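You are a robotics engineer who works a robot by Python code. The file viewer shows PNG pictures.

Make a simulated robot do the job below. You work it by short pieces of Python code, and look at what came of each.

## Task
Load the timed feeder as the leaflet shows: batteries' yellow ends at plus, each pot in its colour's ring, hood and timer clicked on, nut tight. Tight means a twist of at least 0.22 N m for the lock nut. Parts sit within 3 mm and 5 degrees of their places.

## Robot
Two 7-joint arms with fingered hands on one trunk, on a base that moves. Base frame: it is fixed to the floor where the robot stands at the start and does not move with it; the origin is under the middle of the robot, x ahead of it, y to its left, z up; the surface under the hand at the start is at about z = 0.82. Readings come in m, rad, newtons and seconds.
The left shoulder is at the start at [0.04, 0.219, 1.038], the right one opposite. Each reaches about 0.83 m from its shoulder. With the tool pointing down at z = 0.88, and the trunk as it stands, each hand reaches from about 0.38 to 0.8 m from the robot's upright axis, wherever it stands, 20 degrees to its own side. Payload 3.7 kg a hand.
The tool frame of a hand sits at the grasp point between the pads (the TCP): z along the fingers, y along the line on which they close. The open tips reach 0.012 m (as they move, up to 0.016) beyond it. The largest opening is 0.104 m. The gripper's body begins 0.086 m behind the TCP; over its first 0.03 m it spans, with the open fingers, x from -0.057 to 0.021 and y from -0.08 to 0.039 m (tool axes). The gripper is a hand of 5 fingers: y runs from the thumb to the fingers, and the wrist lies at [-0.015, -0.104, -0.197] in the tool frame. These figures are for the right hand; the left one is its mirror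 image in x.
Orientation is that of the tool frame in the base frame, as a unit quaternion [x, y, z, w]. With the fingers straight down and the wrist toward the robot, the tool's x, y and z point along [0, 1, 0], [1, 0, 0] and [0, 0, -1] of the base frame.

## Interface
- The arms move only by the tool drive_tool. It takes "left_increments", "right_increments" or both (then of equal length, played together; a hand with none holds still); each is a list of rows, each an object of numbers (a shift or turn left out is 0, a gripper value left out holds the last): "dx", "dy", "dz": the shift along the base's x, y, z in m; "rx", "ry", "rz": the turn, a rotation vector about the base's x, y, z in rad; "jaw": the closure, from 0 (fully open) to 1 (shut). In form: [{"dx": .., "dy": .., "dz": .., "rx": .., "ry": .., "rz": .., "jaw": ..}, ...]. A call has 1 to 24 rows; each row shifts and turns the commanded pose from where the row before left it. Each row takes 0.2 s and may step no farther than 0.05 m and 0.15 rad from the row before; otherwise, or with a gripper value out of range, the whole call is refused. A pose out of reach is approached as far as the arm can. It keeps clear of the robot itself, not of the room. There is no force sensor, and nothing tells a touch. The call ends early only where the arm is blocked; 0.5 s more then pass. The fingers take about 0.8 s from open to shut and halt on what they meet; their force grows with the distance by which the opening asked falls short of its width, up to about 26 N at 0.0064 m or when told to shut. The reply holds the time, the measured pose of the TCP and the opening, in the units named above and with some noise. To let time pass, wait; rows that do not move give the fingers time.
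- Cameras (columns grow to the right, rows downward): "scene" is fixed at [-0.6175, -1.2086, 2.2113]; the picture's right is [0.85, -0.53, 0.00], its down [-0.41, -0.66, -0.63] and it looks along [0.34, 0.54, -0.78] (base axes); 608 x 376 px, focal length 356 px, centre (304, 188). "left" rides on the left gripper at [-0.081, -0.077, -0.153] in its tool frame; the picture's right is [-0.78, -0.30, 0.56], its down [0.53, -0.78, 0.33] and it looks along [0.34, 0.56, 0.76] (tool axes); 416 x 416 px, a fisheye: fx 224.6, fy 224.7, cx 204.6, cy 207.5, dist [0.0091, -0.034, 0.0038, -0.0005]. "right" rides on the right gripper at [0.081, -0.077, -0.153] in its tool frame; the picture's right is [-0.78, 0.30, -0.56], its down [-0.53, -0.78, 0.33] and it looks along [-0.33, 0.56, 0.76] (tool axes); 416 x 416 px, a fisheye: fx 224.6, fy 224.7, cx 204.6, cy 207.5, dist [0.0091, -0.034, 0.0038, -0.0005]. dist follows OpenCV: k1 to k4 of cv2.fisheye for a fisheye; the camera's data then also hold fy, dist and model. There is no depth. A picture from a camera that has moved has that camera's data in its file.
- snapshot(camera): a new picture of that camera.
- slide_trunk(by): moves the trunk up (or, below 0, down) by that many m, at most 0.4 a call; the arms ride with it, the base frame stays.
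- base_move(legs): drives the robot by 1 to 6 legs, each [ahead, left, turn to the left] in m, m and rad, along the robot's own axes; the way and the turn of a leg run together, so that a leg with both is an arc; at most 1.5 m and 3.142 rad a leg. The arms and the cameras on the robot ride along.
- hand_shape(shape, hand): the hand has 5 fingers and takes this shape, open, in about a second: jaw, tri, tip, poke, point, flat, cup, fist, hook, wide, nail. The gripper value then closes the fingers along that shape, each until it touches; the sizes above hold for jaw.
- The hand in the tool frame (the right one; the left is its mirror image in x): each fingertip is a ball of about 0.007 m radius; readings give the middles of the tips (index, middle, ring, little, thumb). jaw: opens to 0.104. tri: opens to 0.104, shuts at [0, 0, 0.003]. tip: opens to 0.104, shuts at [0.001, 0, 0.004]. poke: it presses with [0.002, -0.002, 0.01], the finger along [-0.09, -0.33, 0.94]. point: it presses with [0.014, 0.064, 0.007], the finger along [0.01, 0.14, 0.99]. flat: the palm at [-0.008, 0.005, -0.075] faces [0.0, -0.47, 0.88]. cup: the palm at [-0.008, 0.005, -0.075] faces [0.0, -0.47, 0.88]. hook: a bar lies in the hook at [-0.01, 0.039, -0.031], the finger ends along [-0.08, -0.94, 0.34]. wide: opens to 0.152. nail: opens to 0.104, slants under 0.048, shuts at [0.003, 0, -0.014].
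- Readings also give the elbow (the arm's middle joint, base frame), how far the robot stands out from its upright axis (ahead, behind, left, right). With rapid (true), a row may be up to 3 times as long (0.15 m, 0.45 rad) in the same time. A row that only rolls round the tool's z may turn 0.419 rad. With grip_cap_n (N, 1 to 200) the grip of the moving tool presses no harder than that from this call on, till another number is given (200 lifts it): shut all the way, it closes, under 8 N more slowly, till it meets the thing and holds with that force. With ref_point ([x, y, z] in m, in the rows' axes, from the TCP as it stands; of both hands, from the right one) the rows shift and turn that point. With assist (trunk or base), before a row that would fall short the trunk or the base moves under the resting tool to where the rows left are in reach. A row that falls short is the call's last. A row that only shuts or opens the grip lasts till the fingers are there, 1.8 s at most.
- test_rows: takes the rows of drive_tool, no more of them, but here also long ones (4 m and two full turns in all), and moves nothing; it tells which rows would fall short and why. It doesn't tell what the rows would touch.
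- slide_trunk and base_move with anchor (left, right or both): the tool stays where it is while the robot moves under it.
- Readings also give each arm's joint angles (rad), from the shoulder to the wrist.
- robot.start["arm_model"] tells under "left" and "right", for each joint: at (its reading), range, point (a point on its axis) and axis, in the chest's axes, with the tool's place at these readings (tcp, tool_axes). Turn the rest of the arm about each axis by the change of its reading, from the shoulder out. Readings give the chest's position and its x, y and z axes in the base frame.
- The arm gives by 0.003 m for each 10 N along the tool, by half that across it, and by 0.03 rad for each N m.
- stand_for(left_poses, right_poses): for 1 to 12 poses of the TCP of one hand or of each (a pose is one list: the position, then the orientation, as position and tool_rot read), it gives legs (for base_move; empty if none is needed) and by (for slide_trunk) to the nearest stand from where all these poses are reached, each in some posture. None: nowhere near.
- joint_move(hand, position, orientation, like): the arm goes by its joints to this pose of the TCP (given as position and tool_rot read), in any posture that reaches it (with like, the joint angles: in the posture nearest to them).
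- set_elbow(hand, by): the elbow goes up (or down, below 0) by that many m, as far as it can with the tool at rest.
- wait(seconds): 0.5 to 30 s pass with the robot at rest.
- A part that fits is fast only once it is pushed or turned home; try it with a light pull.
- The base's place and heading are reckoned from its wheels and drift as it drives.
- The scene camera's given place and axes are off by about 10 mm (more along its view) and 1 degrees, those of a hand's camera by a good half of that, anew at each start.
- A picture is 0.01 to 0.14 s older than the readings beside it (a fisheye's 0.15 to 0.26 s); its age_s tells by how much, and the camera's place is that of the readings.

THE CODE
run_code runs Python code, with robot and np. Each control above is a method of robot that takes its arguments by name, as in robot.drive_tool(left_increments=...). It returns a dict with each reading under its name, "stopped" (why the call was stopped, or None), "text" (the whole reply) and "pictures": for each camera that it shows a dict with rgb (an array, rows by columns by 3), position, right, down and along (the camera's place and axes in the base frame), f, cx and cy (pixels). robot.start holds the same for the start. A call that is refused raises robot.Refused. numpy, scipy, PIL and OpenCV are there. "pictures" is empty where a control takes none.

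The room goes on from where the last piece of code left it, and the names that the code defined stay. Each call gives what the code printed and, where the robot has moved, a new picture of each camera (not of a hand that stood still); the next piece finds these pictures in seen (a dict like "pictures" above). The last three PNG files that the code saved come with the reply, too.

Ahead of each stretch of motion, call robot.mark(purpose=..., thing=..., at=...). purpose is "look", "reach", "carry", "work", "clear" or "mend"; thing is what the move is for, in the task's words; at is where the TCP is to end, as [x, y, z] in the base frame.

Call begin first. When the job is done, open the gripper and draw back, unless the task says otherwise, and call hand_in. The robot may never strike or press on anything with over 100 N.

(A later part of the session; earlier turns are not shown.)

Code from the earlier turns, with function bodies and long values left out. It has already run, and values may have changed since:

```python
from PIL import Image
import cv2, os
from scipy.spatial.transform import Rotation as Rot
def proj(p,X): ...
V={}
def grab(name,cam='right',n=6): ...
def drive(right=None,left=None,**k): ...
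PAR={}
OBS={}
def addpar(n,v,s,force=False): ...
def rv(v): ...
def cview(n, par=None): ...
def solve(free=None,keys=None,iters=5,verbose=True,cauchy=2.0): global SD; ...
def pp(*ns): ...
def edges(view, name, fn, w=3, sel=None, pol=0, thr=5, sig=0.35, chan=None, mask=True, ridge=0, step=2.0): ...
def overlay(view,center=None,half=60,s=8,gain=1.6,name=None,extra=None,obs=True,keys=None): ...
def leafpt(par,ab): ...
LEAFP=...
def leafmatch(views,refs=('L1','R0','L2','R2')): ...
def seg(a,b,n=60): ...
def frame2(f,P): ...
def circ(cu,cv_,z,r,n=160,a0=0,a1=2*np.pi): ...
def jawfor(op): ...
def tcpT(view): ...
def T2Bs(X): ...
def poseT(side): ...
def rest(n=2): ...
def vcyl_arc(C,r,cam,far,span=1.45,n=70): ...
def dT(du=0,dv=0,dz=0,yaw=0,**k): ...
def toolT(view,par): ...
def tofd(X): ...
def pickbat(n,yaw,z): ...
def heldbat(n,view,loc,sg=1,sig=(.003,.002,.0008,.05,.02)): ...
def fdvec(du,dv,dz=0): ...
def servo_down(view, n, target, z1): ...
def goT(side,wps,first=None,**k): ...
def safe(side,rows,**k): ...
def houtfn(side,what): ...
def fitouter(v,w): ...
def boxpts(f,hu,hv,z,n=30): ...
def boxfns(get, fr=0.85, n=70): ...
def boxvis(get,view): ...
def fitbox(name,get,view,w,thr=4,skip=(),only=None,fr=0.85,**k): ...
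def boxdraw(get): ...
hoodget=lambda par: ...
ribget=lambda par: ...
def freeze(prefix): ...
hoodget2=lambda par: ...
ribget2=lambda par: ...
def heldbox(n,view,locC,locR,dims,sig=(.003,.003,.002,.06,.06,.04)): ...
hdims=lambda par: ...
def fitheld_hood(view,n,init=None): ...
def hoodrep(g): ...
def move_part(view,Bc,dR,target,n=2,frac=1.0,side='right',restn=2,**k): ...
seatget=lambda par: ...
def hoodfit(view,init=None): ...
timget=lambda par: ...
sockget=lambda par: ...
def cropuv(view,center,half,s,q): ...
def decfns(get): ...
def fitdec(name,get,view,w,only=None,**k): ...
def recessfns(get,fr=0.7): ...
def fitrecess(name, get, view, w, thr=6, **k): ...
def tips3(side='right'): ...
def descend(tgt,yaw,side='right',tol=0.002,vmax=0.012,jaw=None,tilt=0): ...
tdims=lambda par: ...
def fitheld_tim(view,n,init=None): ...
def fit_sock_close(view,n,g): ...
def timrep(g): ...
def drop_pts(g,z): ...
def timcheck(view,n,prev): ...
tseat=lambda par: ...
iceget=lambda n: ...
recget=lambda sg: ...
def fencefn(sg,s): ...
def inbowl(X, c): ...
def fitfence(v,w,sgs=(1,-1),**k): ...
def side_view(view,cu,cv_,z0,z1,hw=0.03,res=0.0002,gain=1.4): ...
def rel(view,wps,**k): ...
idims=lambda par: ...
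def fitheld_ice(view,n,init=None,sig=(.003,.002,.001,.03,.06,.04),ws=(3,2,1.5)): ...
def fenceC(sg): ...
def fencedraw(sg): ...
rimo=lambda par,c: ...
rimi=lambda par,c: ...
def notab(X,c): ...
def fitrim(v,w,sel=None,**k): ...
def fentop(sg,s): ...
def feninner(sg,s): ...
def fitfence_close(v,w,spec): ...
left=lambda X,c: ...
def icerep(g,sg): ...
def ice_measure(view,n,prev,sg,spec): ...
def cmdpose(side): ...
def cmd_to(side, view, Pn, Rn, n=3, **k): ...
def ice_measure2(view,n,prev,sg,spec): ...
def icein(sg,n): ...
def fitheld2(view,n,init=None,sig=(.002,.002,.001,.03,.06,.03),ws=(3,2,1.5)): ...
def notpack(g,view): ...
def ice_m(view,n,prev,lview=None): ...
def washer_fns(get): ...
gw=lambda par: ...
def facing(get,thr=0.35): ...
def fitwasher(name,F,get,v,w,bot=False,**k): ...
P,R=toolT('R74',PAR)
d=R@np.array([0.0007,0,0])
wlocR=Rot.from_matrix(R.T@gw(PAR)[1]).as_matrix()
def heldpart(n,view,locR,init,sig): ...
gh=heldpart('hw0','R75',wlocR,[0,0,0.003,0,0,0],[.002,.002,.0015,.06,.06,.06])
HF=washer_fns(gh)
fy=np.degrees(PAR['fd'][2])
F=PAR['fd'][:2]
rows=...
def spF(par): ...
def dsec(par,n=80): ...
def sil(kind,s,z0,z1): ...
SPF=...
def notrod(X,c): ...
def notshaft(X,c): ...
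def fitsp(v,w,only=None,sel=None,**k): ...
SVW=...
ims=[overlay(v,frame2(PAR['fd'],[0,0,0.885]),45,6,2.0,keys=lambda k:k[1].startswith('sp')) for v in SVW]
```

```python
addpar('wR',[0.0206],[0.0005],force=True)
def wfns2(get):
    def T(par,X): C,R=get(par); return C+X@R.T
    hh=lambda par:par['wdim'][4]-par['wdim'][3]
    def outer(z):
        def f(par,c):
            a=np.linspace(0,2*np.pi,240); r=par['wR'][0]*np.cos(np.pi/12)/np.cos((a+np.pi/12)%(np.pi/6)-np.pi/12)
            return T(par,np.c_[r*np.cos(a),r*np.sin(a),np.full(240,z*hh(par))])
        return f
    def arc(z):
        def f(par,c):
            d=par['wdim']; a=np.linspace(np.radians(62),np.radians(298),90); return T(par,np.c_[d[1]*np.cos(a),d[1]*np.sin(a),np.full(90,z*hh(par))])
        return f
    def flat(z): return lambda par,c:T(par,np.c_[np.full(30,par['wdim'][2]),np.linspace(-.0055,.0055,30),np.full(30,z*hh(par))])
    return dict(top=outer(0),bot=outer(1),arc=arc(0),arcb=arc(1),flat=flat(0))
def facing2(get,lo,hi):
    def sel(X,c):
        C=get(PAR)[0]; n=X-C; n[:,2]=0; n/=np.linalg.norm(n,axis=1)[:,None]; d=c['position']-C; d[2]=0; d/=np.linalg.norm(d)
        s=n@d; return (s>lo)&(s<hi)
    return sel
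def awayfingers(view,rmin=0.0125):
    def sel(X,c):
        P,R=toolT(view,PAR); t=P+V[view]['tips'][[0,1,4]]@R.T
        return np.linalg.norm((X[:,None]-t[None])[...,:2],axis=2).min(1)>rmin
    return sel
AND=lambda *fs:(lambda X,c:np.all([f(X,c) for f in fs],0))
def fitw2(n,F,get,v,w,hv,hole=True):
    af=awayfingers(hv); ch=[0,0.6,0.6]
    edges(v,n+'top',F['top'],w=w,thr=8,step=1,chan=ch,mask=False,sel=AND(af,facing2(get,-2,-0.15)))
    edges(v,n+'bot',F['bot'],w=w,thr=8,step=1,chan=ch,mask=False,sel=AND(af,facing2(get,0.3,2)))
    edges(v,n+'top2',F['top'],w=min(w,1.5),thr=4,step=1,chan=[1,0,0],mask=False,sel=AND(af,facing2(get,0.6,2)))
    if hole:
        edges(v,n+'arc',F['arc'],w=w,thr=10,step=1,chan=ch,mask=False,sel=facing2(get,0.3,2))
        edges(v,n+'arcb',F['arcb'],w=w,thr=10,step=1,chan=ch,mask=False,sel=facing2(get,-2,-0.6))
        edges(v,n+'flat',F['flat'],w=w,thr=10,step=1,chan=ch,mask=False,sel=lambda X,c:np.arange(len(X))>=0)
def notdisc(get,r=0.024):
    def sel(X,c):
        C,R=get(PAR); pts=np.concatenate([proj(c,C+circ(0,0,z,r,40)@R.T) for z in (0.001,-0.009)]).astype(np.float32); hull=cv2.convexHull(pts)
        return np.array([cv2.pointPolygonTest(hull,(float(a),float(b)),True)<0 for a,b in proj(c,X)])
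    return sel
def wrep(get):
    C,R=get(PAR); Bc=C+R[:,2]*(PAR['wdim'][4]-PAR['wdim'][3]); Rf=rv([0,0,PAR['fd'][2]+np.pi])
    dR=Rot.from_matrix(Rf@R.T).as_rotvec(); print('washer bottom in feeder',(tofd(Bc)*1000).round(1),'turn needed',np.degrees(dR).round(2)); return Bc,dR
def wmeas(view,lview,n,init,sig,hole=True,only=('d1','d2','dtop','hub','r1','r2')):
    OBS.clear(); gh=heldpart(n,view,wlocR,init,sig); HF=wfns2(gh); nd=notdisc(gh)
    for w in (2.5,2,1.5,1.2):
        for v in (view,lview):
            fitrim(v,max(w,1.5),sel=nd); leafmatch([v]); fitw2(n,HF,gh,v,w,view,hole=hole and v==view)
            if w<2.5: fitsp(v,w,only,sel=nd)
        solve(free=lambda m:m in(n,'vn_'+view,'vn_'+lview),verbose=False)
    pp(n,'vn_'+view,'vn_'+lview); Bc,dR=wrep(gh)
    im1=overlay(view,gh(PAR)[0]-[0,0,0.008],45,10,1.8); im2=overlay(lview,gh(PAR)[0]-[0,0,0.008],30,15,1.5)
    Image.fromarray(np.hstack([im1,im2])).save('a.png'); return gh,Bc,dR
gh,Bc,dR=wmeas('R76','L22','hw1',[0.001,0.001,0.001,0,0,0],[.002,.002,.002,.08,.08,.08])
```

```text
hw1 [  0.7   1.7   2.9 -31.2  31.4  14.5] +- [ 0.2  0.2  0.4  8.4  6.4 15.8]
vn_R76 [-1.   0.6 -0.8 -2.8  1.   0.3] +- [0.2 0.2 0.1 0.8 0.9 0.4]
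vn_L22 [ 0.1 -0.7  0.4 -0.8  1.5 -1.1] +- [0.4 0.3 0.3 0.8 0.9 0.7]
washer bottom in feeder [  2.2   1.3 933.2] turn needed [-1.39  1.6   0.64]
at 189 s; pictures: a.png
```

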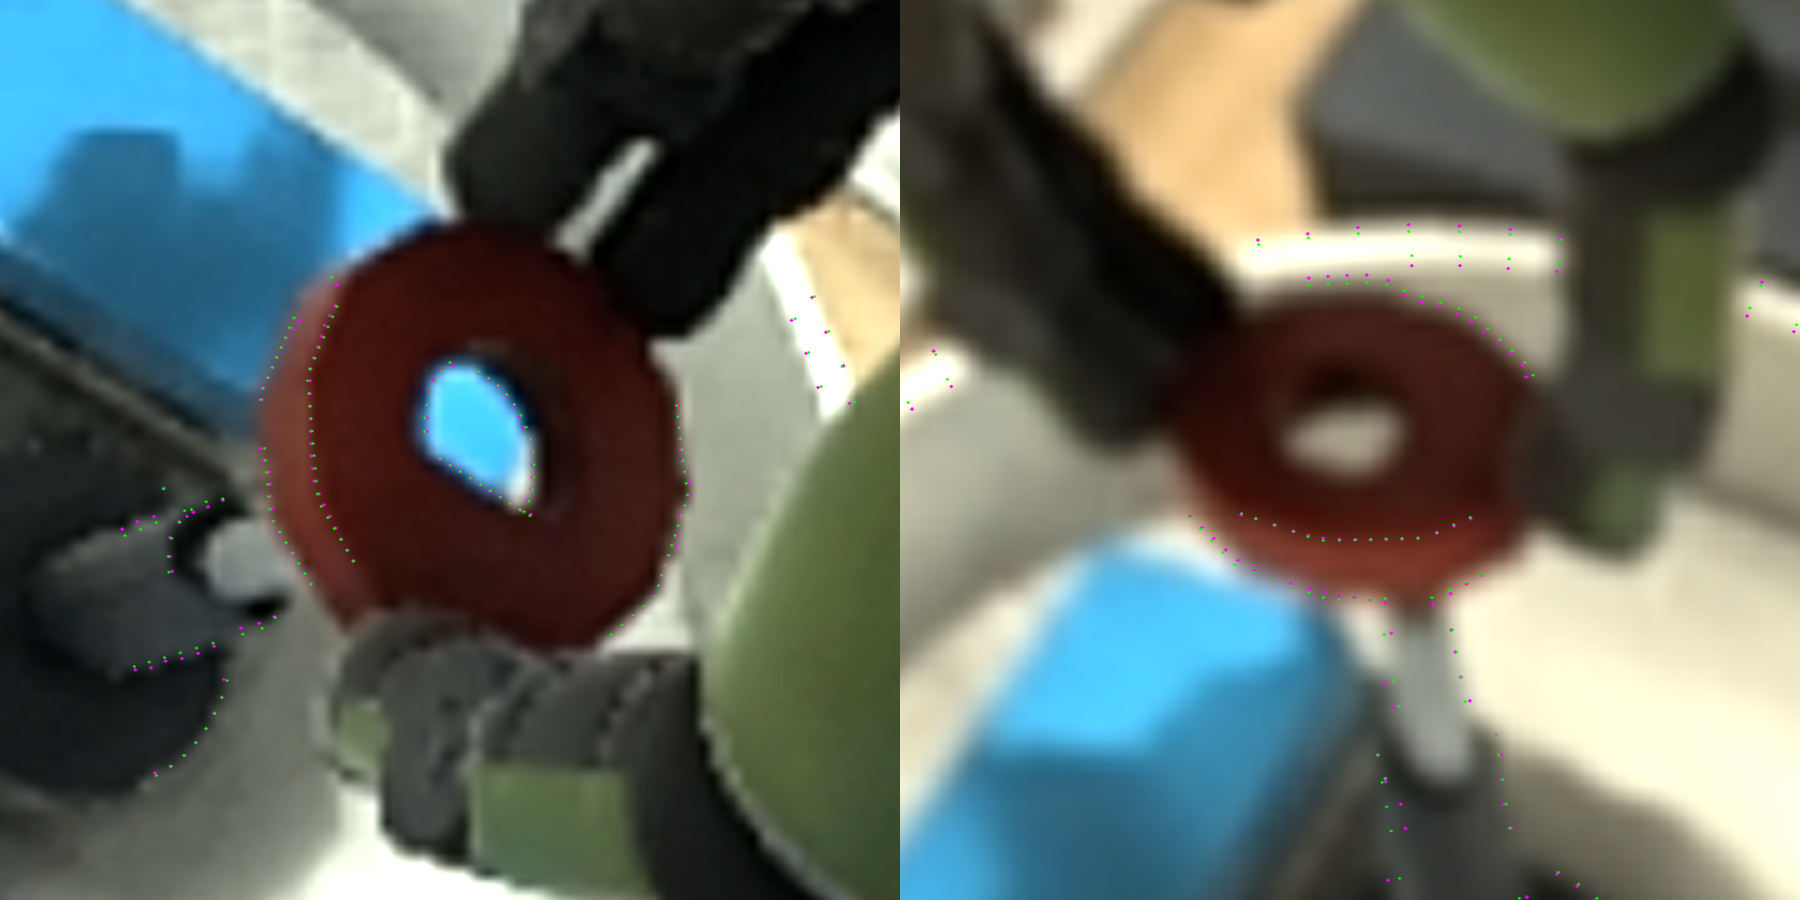

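```python
OBS.pop(('L22','hw1top')); solve(free=lambda m:m in('hw1','vn_R76','vn_L22'),verbose=False); pp('hw1'); Bc,dR=wrep(gh)
P,R=toolT('R76',PAR); Rr=rv(dR*np.array([0.6,0.6,0.5]))
T1=frame2(PAR['fd'],[-0.0016,0,0.9305])
rows=cmd_to('right','R76',T1+Rr@(P-Bc),Rr@R,2)+[dT(0,0,-0.002)]
r=drive(right=rows+rest(1))
print('tool now',tofd(poseT('right')[0])*1000,'was',tofd(tcpT('R76')[0])*1000, 'wanted shift',((T1+Rr@(P-Bc)-P)*1000).round(1))
```

```text
hw1 [  0.8   1.5   2.7 -23.5  29.8  16.8] +- [ 0.2  0.2  0.4  8.6  6.6 16.1]
washer bottom in feeder [  1.9   1.4 933.3] turn needed [-1.28  1.17  0.76]
right T [-19.8  -8.  939.7] yaw 3.98 z-axis [-0.0091 -0.0034] open 0.0366 q [1.611, -0.04, -1.649, 1.408, 0.997, -1.627, 1.77] elbow [-0.067 -0.321  1.16 ] chest 1.148 t 189.8
tool now [-2.16213562e+00 -7.60074718e-01  9.39714283e+02] was [1.85625558e+00 6.36680864e-02 9.44353395e+02] wanted shift [-3.3 -1.4 -2.8]
at 190 s; pictures: scene, right
```

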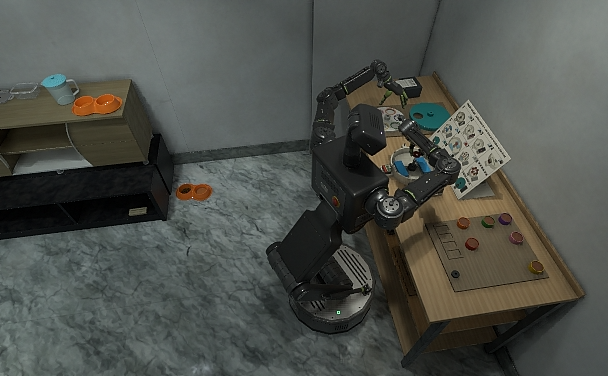

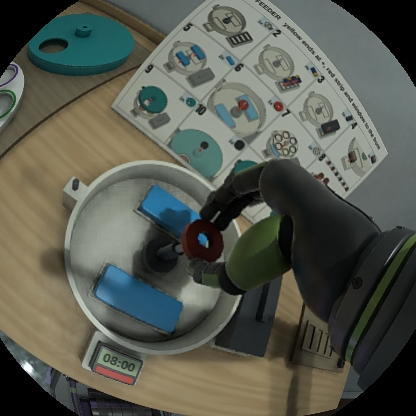

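```python
r=drive(right=[dT(0,0,-0.005),dT(0,0,-0.009),dT(0.0005,0,-0.012),dT(0.0005,-0.0003,-0.010)]+rest(2)); print(tips3())
grab('R77'); grab('L23','left')
gh,Bc,dR=wmeas('R77','L23','hw2',PAR['hw1'],[.001,.001,.001,.03,.03,.03],hole=False)
print(((cmdpose('right')[0]-poseT('right')[0])*1000).round(1))
```

```text
right T [-17.6  -7.1 902.4] yaw 3.86 z-axis [-0.0097 -0.0028] open 0.0366 q [1.499, -0.045, -1.641, 1.382, 0.885, -1.616, 1.765] elbow [-0.072 -0.321  1.126] chest 1.1514 t 191.1
[[9.3, 26.6, 3.1], [-8.8, 25.8, 3.4], [0.3, -24.5, 2.7]]
hw2 [  1.6   0.7   1.3 -18.3  52.1   4.2] +- [ 0.2  0.2  0.4 11.6  7.  16.6]
vn_R77 [ 0.8  0.6  0.1 -2.6  1.9  1.3] +- [0.2 0.2 0.1 0.8 0.8 0.4]
vn_L23 [ 0.1 -0.9  0.7 -1.3  2.  -1.3] +- [0.4 0.3 0.3 0.8 0.9 0.7]
washer bottom in feeder [3.000e-01 6.000e-01 8.933e+02] turn needed [-2.17  0.23 -1.18]
[-0.6 -1.7  1.1]
at 191 s; pictures: scene, right, a.png
```

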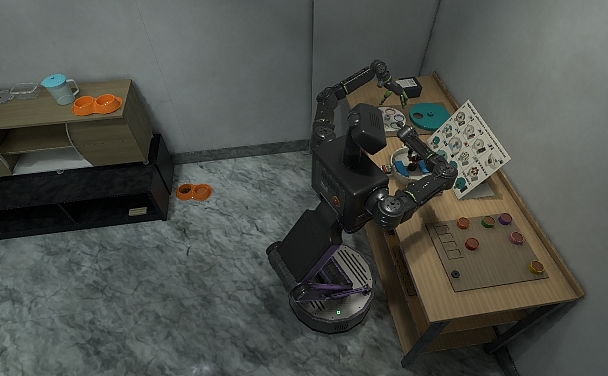

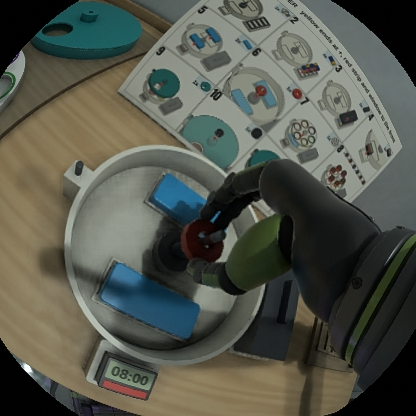

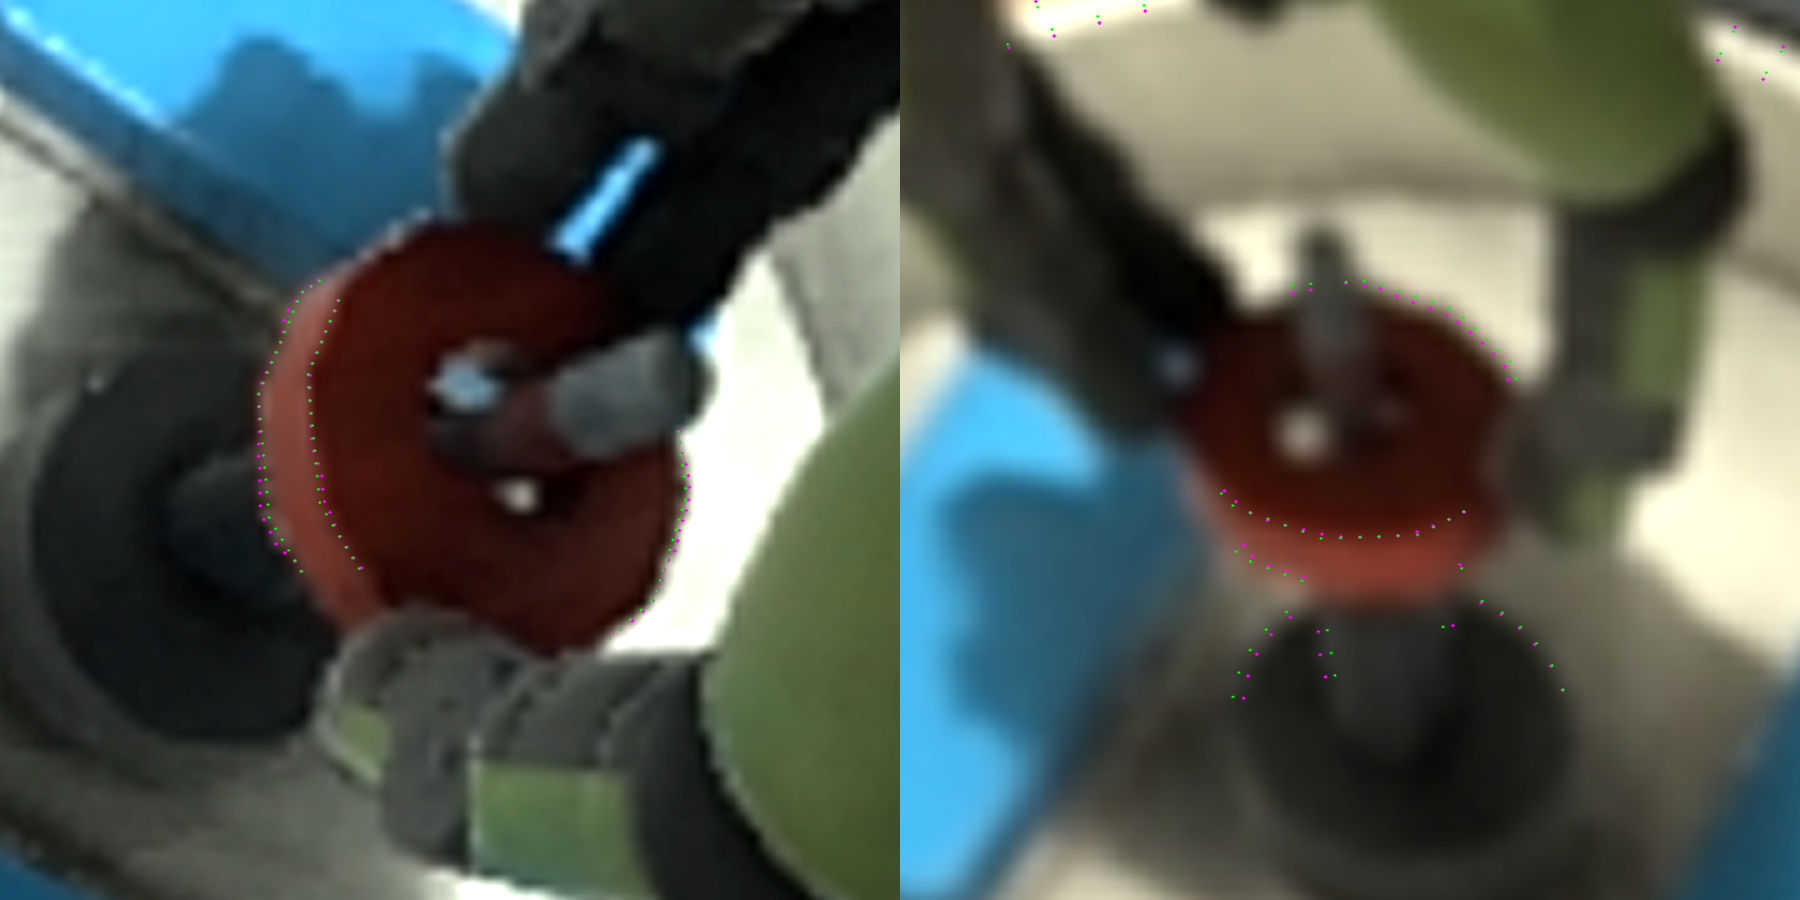

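```python
rows=move_part('R77',Bc,dR*np.array([0.5,0.5,0.7]),Bc+np.array([-0.0006,0,-0.003]),n=1)+[dT(0,0,-0.003),dT(0,0,-0.003)]
r=drive(right=rows+rest(2)); print(tips3())
grab('R78'); grab('L24','left')
gh,Bc,dR=wmeas('R78','L24','hw3',(PAR['hw1']+PAR['hw2'])/2,[.001,.001,.0015,.04,.04,.03],hole=False)
print(((cmdpose('right')[0]-poseT('right')[0])*1000).round(1))
```

```text
right T [-17.5  -7.7 892.9] yaw 3.38 z-axis [-0.0118 -0.0227] open 0.0366 q [1.487, -0.059, -1.651, 1.361, 0.883, -1.621, 1.763] elbow [-0.07  -0.316  1.122] chest 1.1514 t 192.2
[[9.2, 26.9, 4.4], [-8.8, 25.8, 3.4], [0.3, -24.5, 2.7]]
hw3 [  2.    0.9   1.  -16.8  88.2   2.9] +- [ 0.2  0.3  0.5 11.5  7.1 15.9]
vn_R78 [ 1.   0.8 -1.6 -2.5  0.9  2.7] +- [0.2 0.2 0.1 0.7 0.8 0.4]
vn_L24 [ 0.1 -0.8  0.2 -1.   1.6 -1.3] +- [0.4 0.3 0.3 0.8 0.9 0.7]
washer bottom in feeder [-6.000e-01  9.000e-01  8.853e+02] turn needed [-3.17 -0.07 -0.72]
[-1.  -0.8  1.9]
at 192 s; pictures: scene, right, a.png
```

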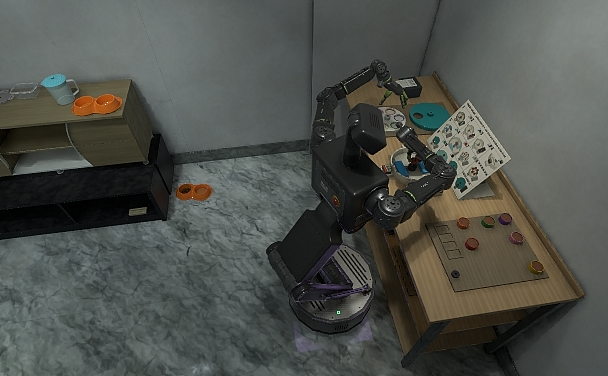

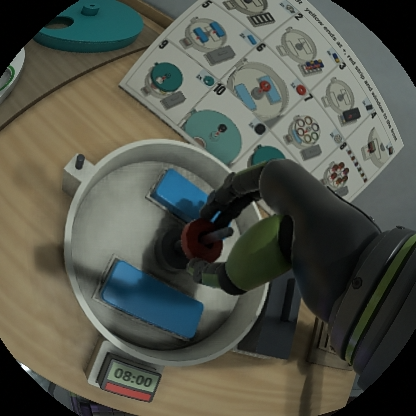

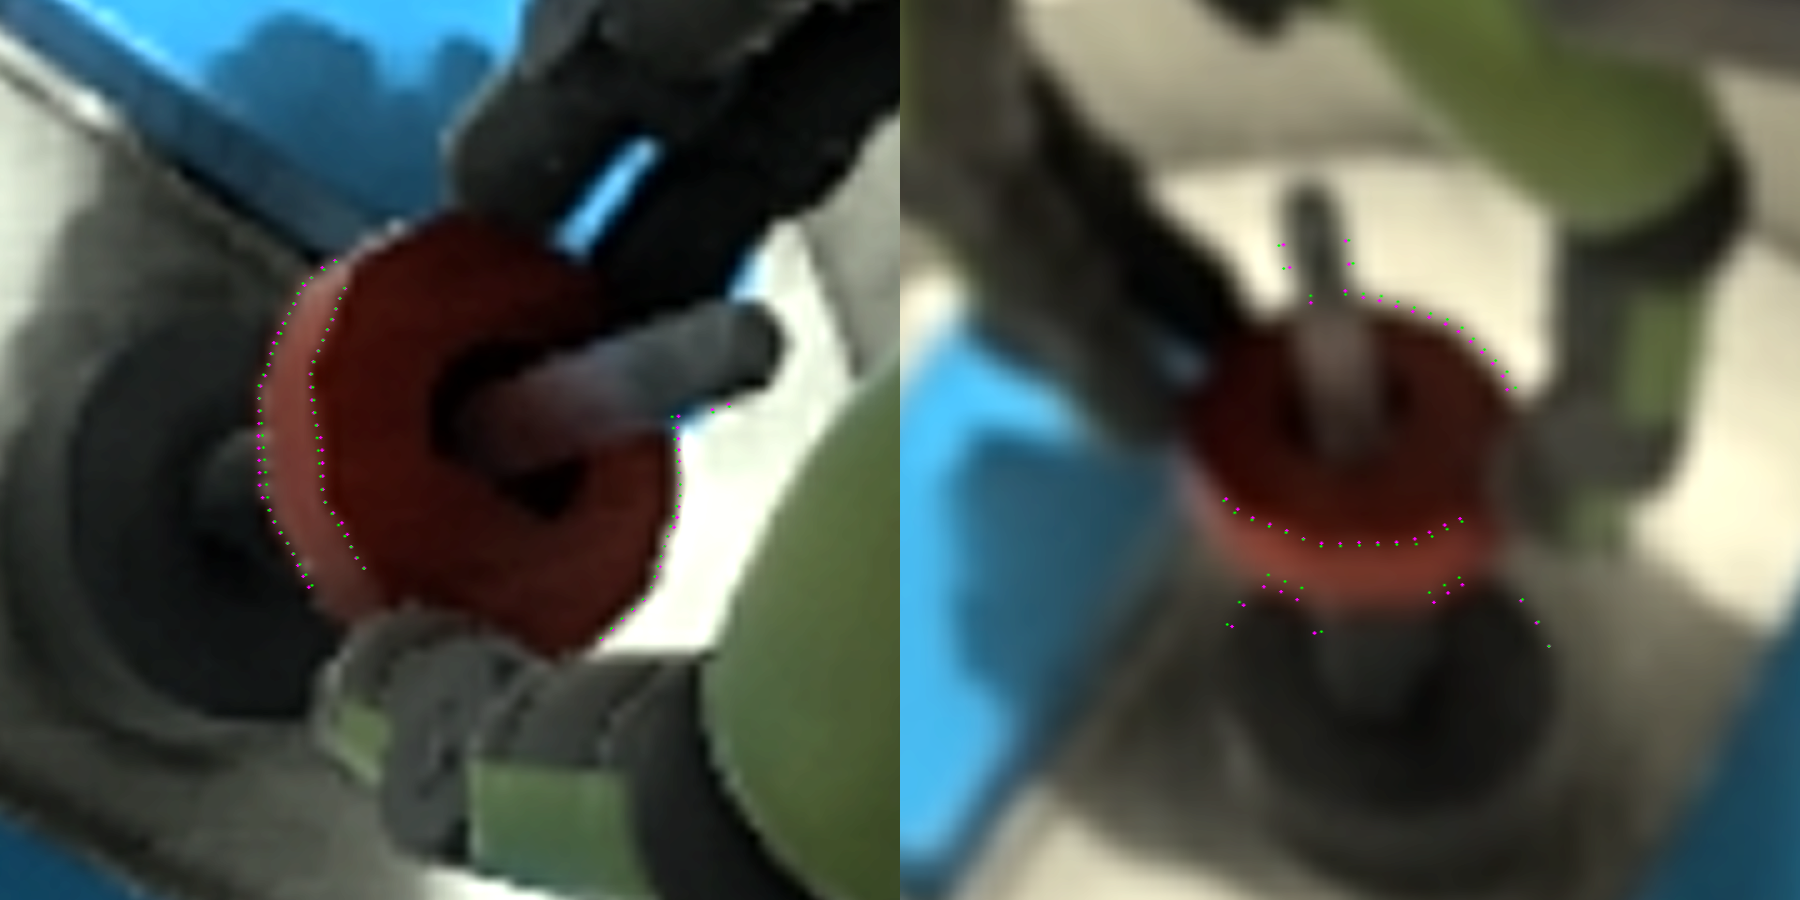

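```python
rows=move_part('R78',Bc,dR*np.array([0.6,0.5,0.5]),Bc+np.array([0.0005,-0.0004,-0.004]),n=1)+[dT(0,0,-0.004),dT(0,0,-0.004)]
r=drive(right=rows+rest(2)); print(tips3())
grab('R79'); grab('L25','left')
gh,Bc,dR=wmeas('R79','L25','hw4',PAR['hw3'],[.001,.001,.0015,.04,.04,.03],hole=False)
print(((cmdpose('right')[0]-poseT('right')[0])*1000).round(1))
```

```text
right T [-17.1  -7.5 882.2] yaw 2.81 z-axis [-0.0123 -0.0563] open 0.0369 q [1.463, -0.087, -1.646, 1.314, 0.867, -1.644, 1.733] elbow [-0.077 -0.309  1.114] chest 1.1471 t 193.3
[[9.2, 26.9, 4.4], [-8.8, 25.8, 3.4], [0.3, -24.5, 2.7]]
hw4 [  2.5   0.9   0.7 -21.8  86.5  18.3] +- [ 0.2  0.3  0.5 12.4  7.5 15.7]
vn_R79 [ 0.2  1.8 -0.9 -1.8  2.1  0.3] +- [0.2 0.2 0.1 0.7 0.8 0.4]
vn_L25 [ 0.5 -0.9  0.6 -1.5  2.1 -0.8] +- [0.4 0.3 0.3 0.8 0.9 0.7]
washer bottom in feeder [-6.000e-01  9.000e-01  8.736e+02] turn needed [-1.03  0.26  0.58]
[-0.9 -1.1  0.7]
at 193 s; pictures: scene, right, a.png
```

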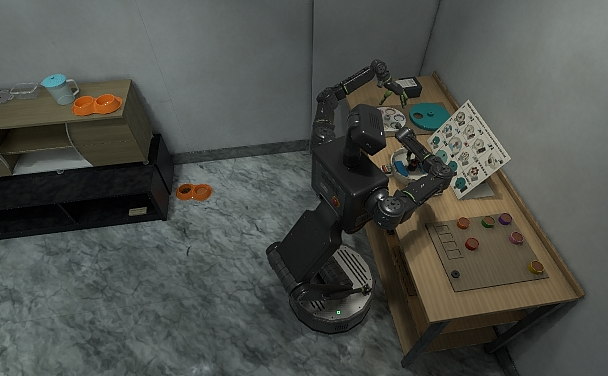

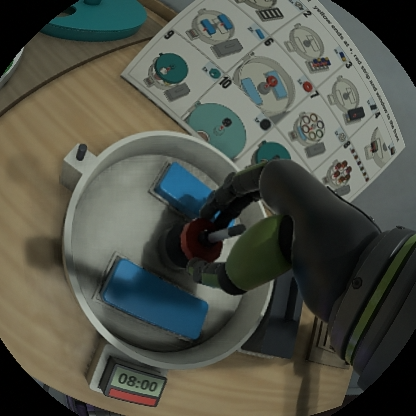

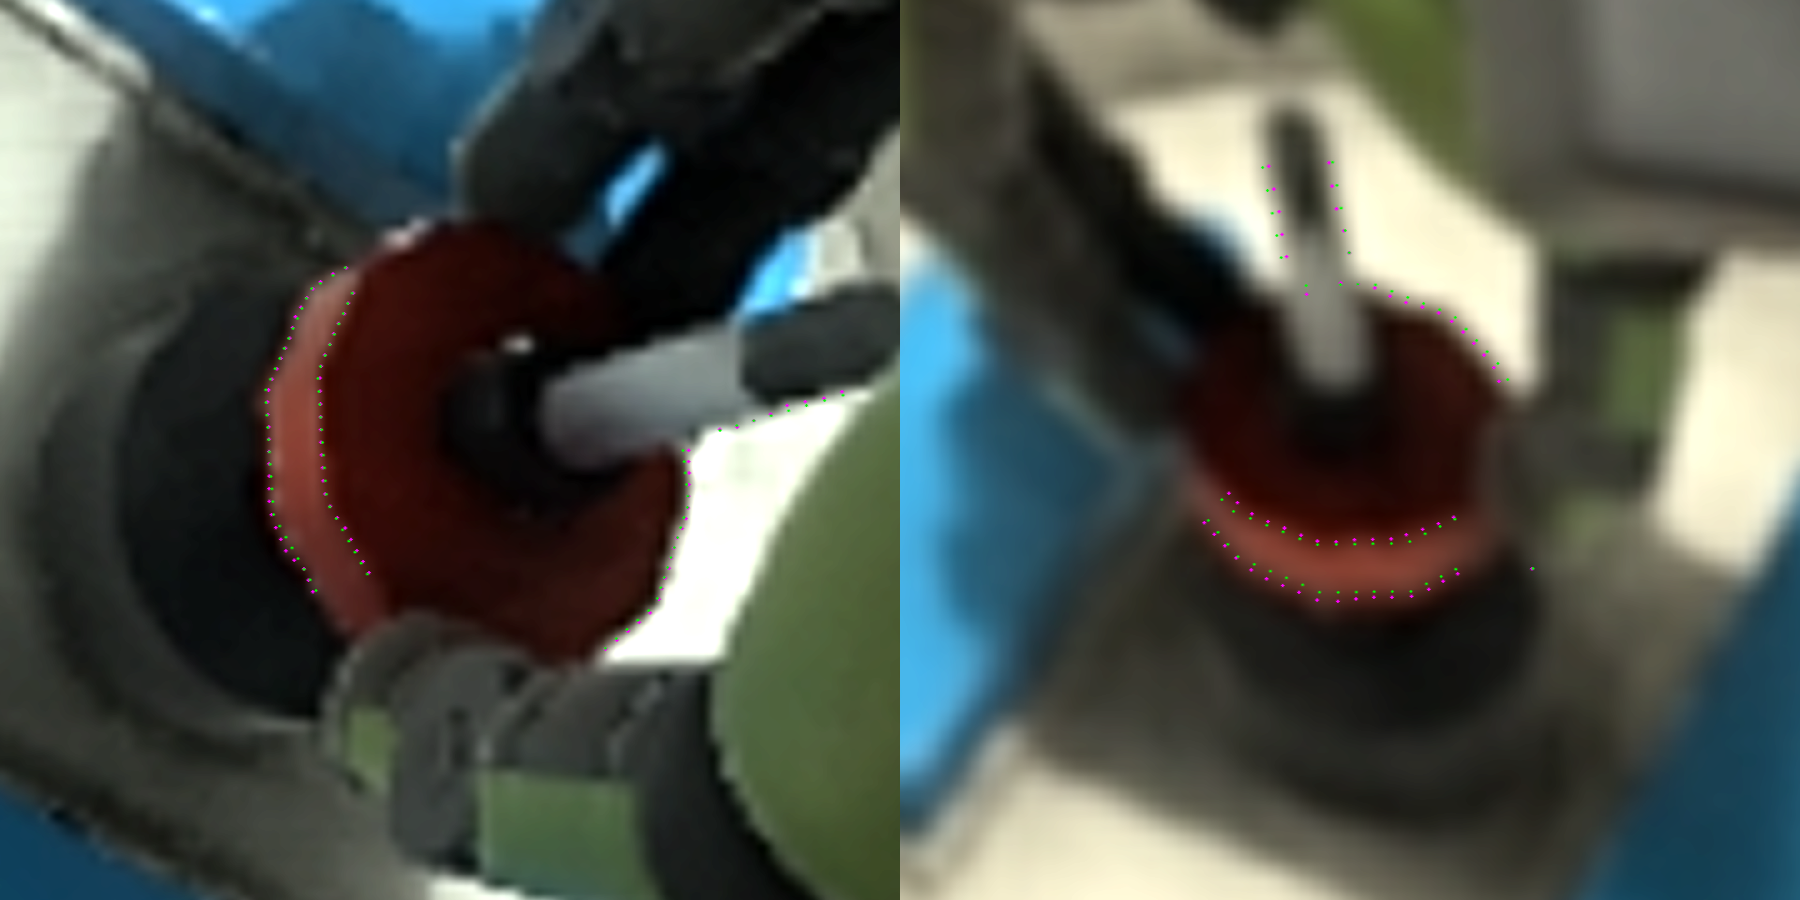

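```python
r=drive(right=[dT(0.0003,-0.0002,-0.006),dT(0.0002,0,-0.008),dT(0,0,-0.007),dT(0,0,-0.004)]+rest(2)); print(tips3())
grab('R80'); grab('L26','left')
gh,Bc,dR=wmeas('R80','L26','hw5',PAR['hw4'],[.001,.001,.0015,.04,.04,.03],hole=False)
print(((cmdpose('right')[0]-poseT('right')[0])*1000).round(1))
overlay('L26',name='b.png',obs=False,gain=1.1)
```

```text
right T [-17.7  -9.  858.8] yaw 2.84 z-axis [-0.0103 -0.0567] open 0.0368 q [1.379, -0.086, -1.621, 1.3, 0.775, -1.641, 1.719] elbow [-0.078 -0.311  1.089] chest 1.1491 t 194.6
[[9.2, 26.9, 4.4], [-8.8, 25.8, 3.4], [2.1, -23.8, 3.4]]
hw5 [ 3.500e+00  5.000e-01 -1.000e-01  6.000e-01  1.298e+02  2.470e+01] +- [ 0.3  0.3  0.5 12.8  7.3 15.6]
vn_R80 [ 0.6  0.9 -1.5 -0.8  1.5  0.8] +- [0.2 0.2 0.1 0.7 0.7 0.4]
vn_L26 [-0.1 -1.   0.2 -0.2  0.7 -1.3] +- [0.4 0.3 0.3 0.8 0.9 0.7]
washer bottom in feeder [ -1.3   1.6 851.9] turn needed [-3.5  -0.98  0.93]
[-0.1 -0.1 -0.7]
at 195 s; pictures: scene, right, a.png, b.png
```

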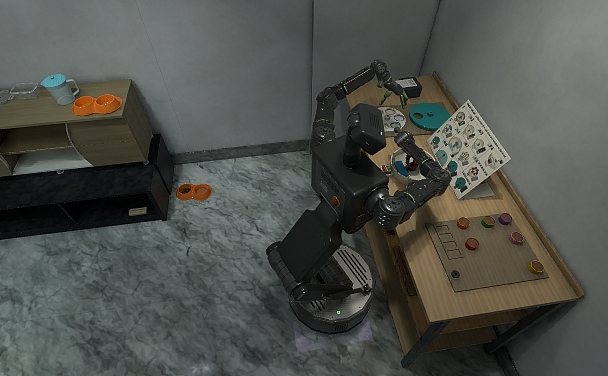

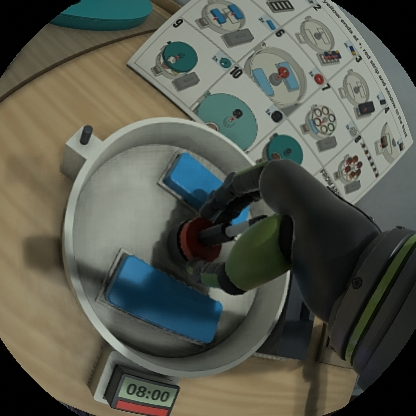

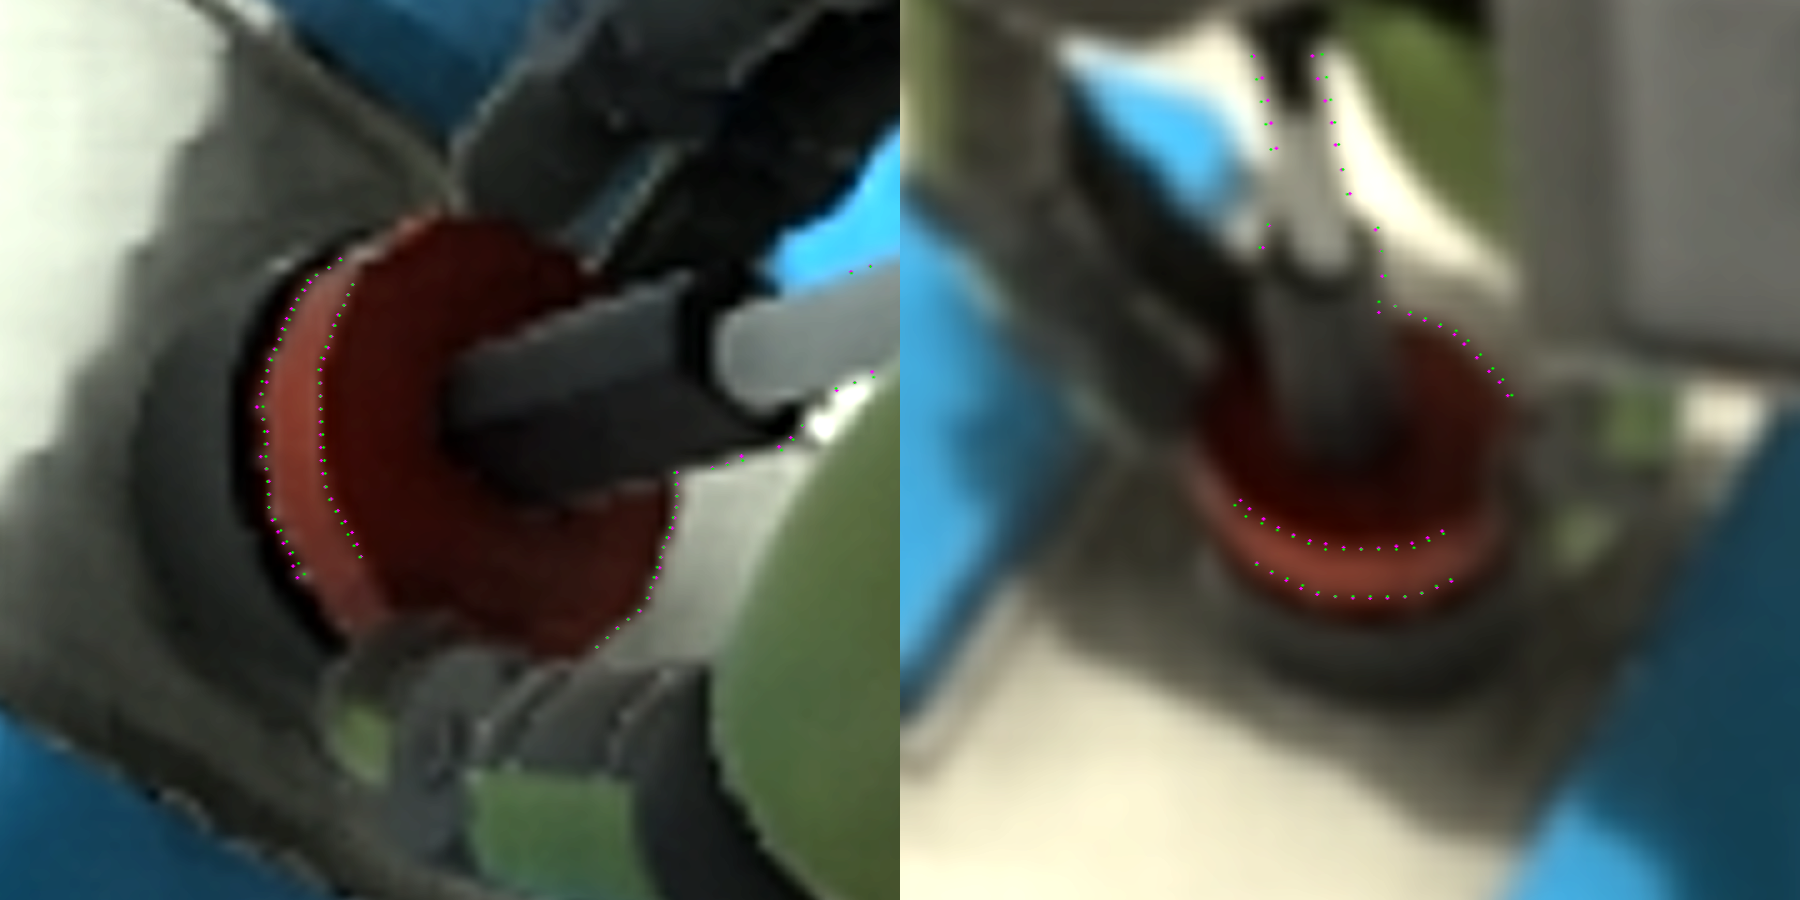

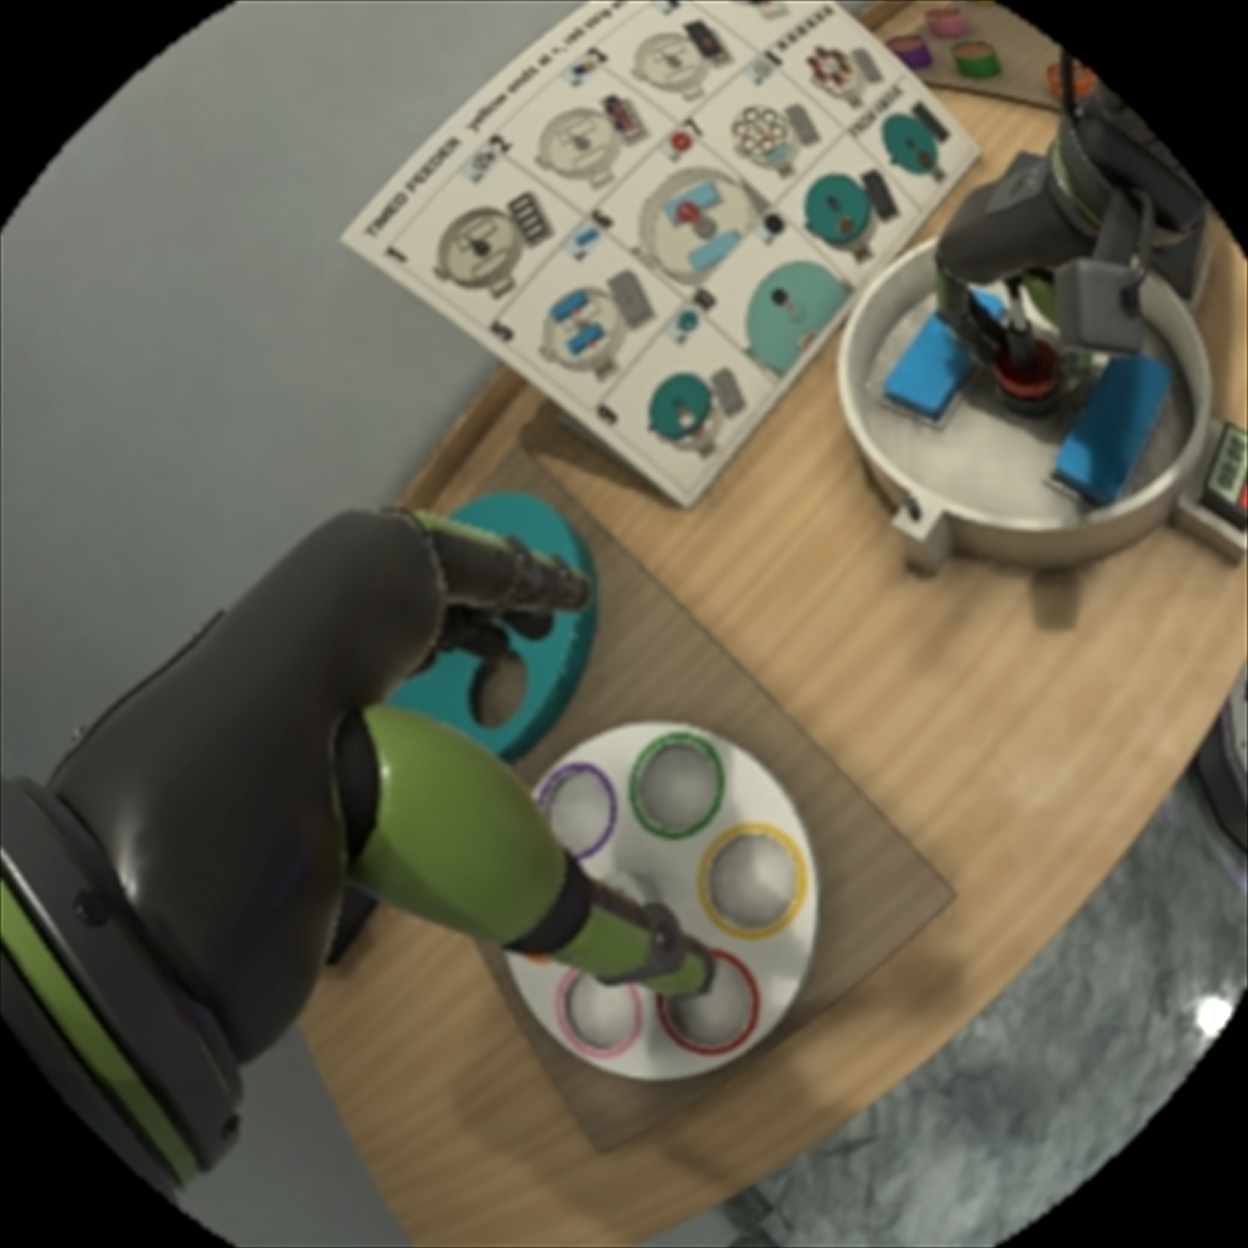

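```python
Cc=np.array([-0.03,0.385,0.86])
vs=[]
for v in V:
    if v[0] in 'LR' and v not in ('L14',):
        c=cview(v); uv=proj(c,Cc)
        if 5<uv[0]<410 and 5<uv[1]<410 and np.hypot(uv[0]-205,uv[1]-207)<230: vs.append(v); print(v,(c['position']*1000).round(),uv.round())
```

```text
R0 [-3.000e+02 -1.000e+00  1.207e+03] [87. 67.]
L0 [-226.  266. 1198.] [256. 181.]
L1 [ -46. -205. 1199.] [101. 283.]
L2 [-168.  211. 1181.] [201. 303.]
R3 [ -89. -594. 1036.] [262.  42.]
R3b [ -90. -594. 1036.] [263.  43.]
R4 [ -93. -595. 1008.] [267.  38.]
R5 [ -93. -596. 1032.] [264.  40.]
R9 [ -33. -248. 1043.] [250.  61.]
R10 [ -32. -251. 1030.] [253.  58.]
R11 [ -37. -250. 1022.] [255.  57.]
L3 [-168.  217. 1179.] [203. 302.]
R12 [ -37. -250. 1023.] [255.  57.]
L4 [-168.  217. 1179.] [203. 302.]
R13 [  76. -546. 1032.] [385. 340.]
R14 [  77. -546. 1008.] [390. 339.]
R15 [ -70. -265. 1030.] [243.  79.]
R16 [ -70. -269. 1014.] [247.  75.]
R17 [ -70. -269. 1014.] [247.  75.]
R19 [-107. -270. 1029.] [254.  86.]
R20 [-106. -270. 1016.] [257.  83.]
R21 [-106. -269. 1016.] [257.  83.]
R22 [  75. -470. 1029.] [380. 340.]
R23 [-145. -252. 1036.] [277.  81.]
R24 [-145. -254. 1024.] [281.  80.]
R25 [-146. -254. 1023.] [281.  80.]
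R33 [ -92. -255. 1071.] [255.  77.]
L5 [-168.  215. 1179.] [202. 302.]
R34 [ -84. -257. 1058.] [251.  74.]
L6 [-168.  215. 1179.] [202. 302.]
R35 [ -86. -254. 1044.] [258.  71.]
L7 [-168.  215. 1179.] [202. 302.]
R36_0 [ -86. -253. 1041.] [258.  70.]
L8_0 [-168.  216. 1179.] [202. 302.]
R36_1 [ -86. -253. 1038.] [259.  69.]
L8_1 [-168.  216. 1179.] [202. 302.]
R36_2 [ -86. -253. 1038.] [259.  69.]
L8_2 [-168.  215. 1179.] [202. 302.]
R37 [ -87. -252. 1038.] [258.  69.]
R38 [ -87. -252. 1043.] [258.  70.]
L9 [-168.  216. 1179.] [202. 302.]
R39 [ -85. -253. 1039.] [259.  69.]
L10 [-168.  216. 1179.] [202. 302.]
R40 [ -85. -253. 1040.] [259.  69.]
L11 [-167.  217. 1179.] [203. 302.]
R43 [-239. -104. 1035.] [300. 130.]
L12 [-169.  217. 1179.] [203. 301.]
R44 [-241. -105. 1021.] [303. 128.]
R45 [-242. -104. 1014.] [304. 128.]
R46 [-242. -104. 1013.] [304. 128.]
R47 [-242. -103. 1009.] [306. 127.]
R48 [-242. -104. 1009.] [305. 127.]
R49 [-242. -103. 1010.] [305. 126.]
R50 [-241. -103. 1011.] [306. 127.]
R51 [-241. -104. 1014.] [304. 127.]
L13 [-169.  216. 1180.] [203. 301.]
L15 [-169.  215. 1180.] [202. 302.]
L16 [-168.  216. 1180.] [202. 302.]
L17 [-168.  216. 1179.] [202. 302.]
L18 [-168.  216. 1179.] [202. 302.]
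L19 [-168.  216. 1180.] [202. 302.]
L20 [-168.  216. 1180.] [202. 302.]
L21 [-168.  216. 1179.] [202. 302.]
L22 [-168.  216. 1180.] [202. 302.]
L23 [-168.  216. 1179.] [202. 302.]
L24 [-169.  216. 1180.] [202. 302.]
L25 [-169.  216. 1179.] [202. 302.]
L26 [-169.  216. 1180.] [202. 302.]
at 195 s; pictures: none, as the robot has not moved
```

```python
ims=[overlay(v,Cc,h,840//(2*h),g,obs=False) for v,h,g in [('L0',60,1.2),('R43',60,1.3),('L1',60,1.2),('R0',60,1.3)]]
Image.fromarray(np.vstack([np.hstack(ims[:2]),np.hstack(ims[2:])])).save('a.png')
ims=[overlay('S2',Cc,28,15,1.3,obs=False),overlay('S0',Cc,28,15,1.3,obs=False),overlay('R51',Cc,42,10,1.3,obs=False),overlay('R76',proj(cview('R76'),leafpt(PAR,LEAFP[0]))[0] if False else (277,143),21,20,1.3,obs=False)]
Image.fromarray(np.vstack([np.hstack(ims[:2]),np.hstack(ims[2:])])).save('b.png')
```

```text
at 195 s; pictures: a.png, b.png
```

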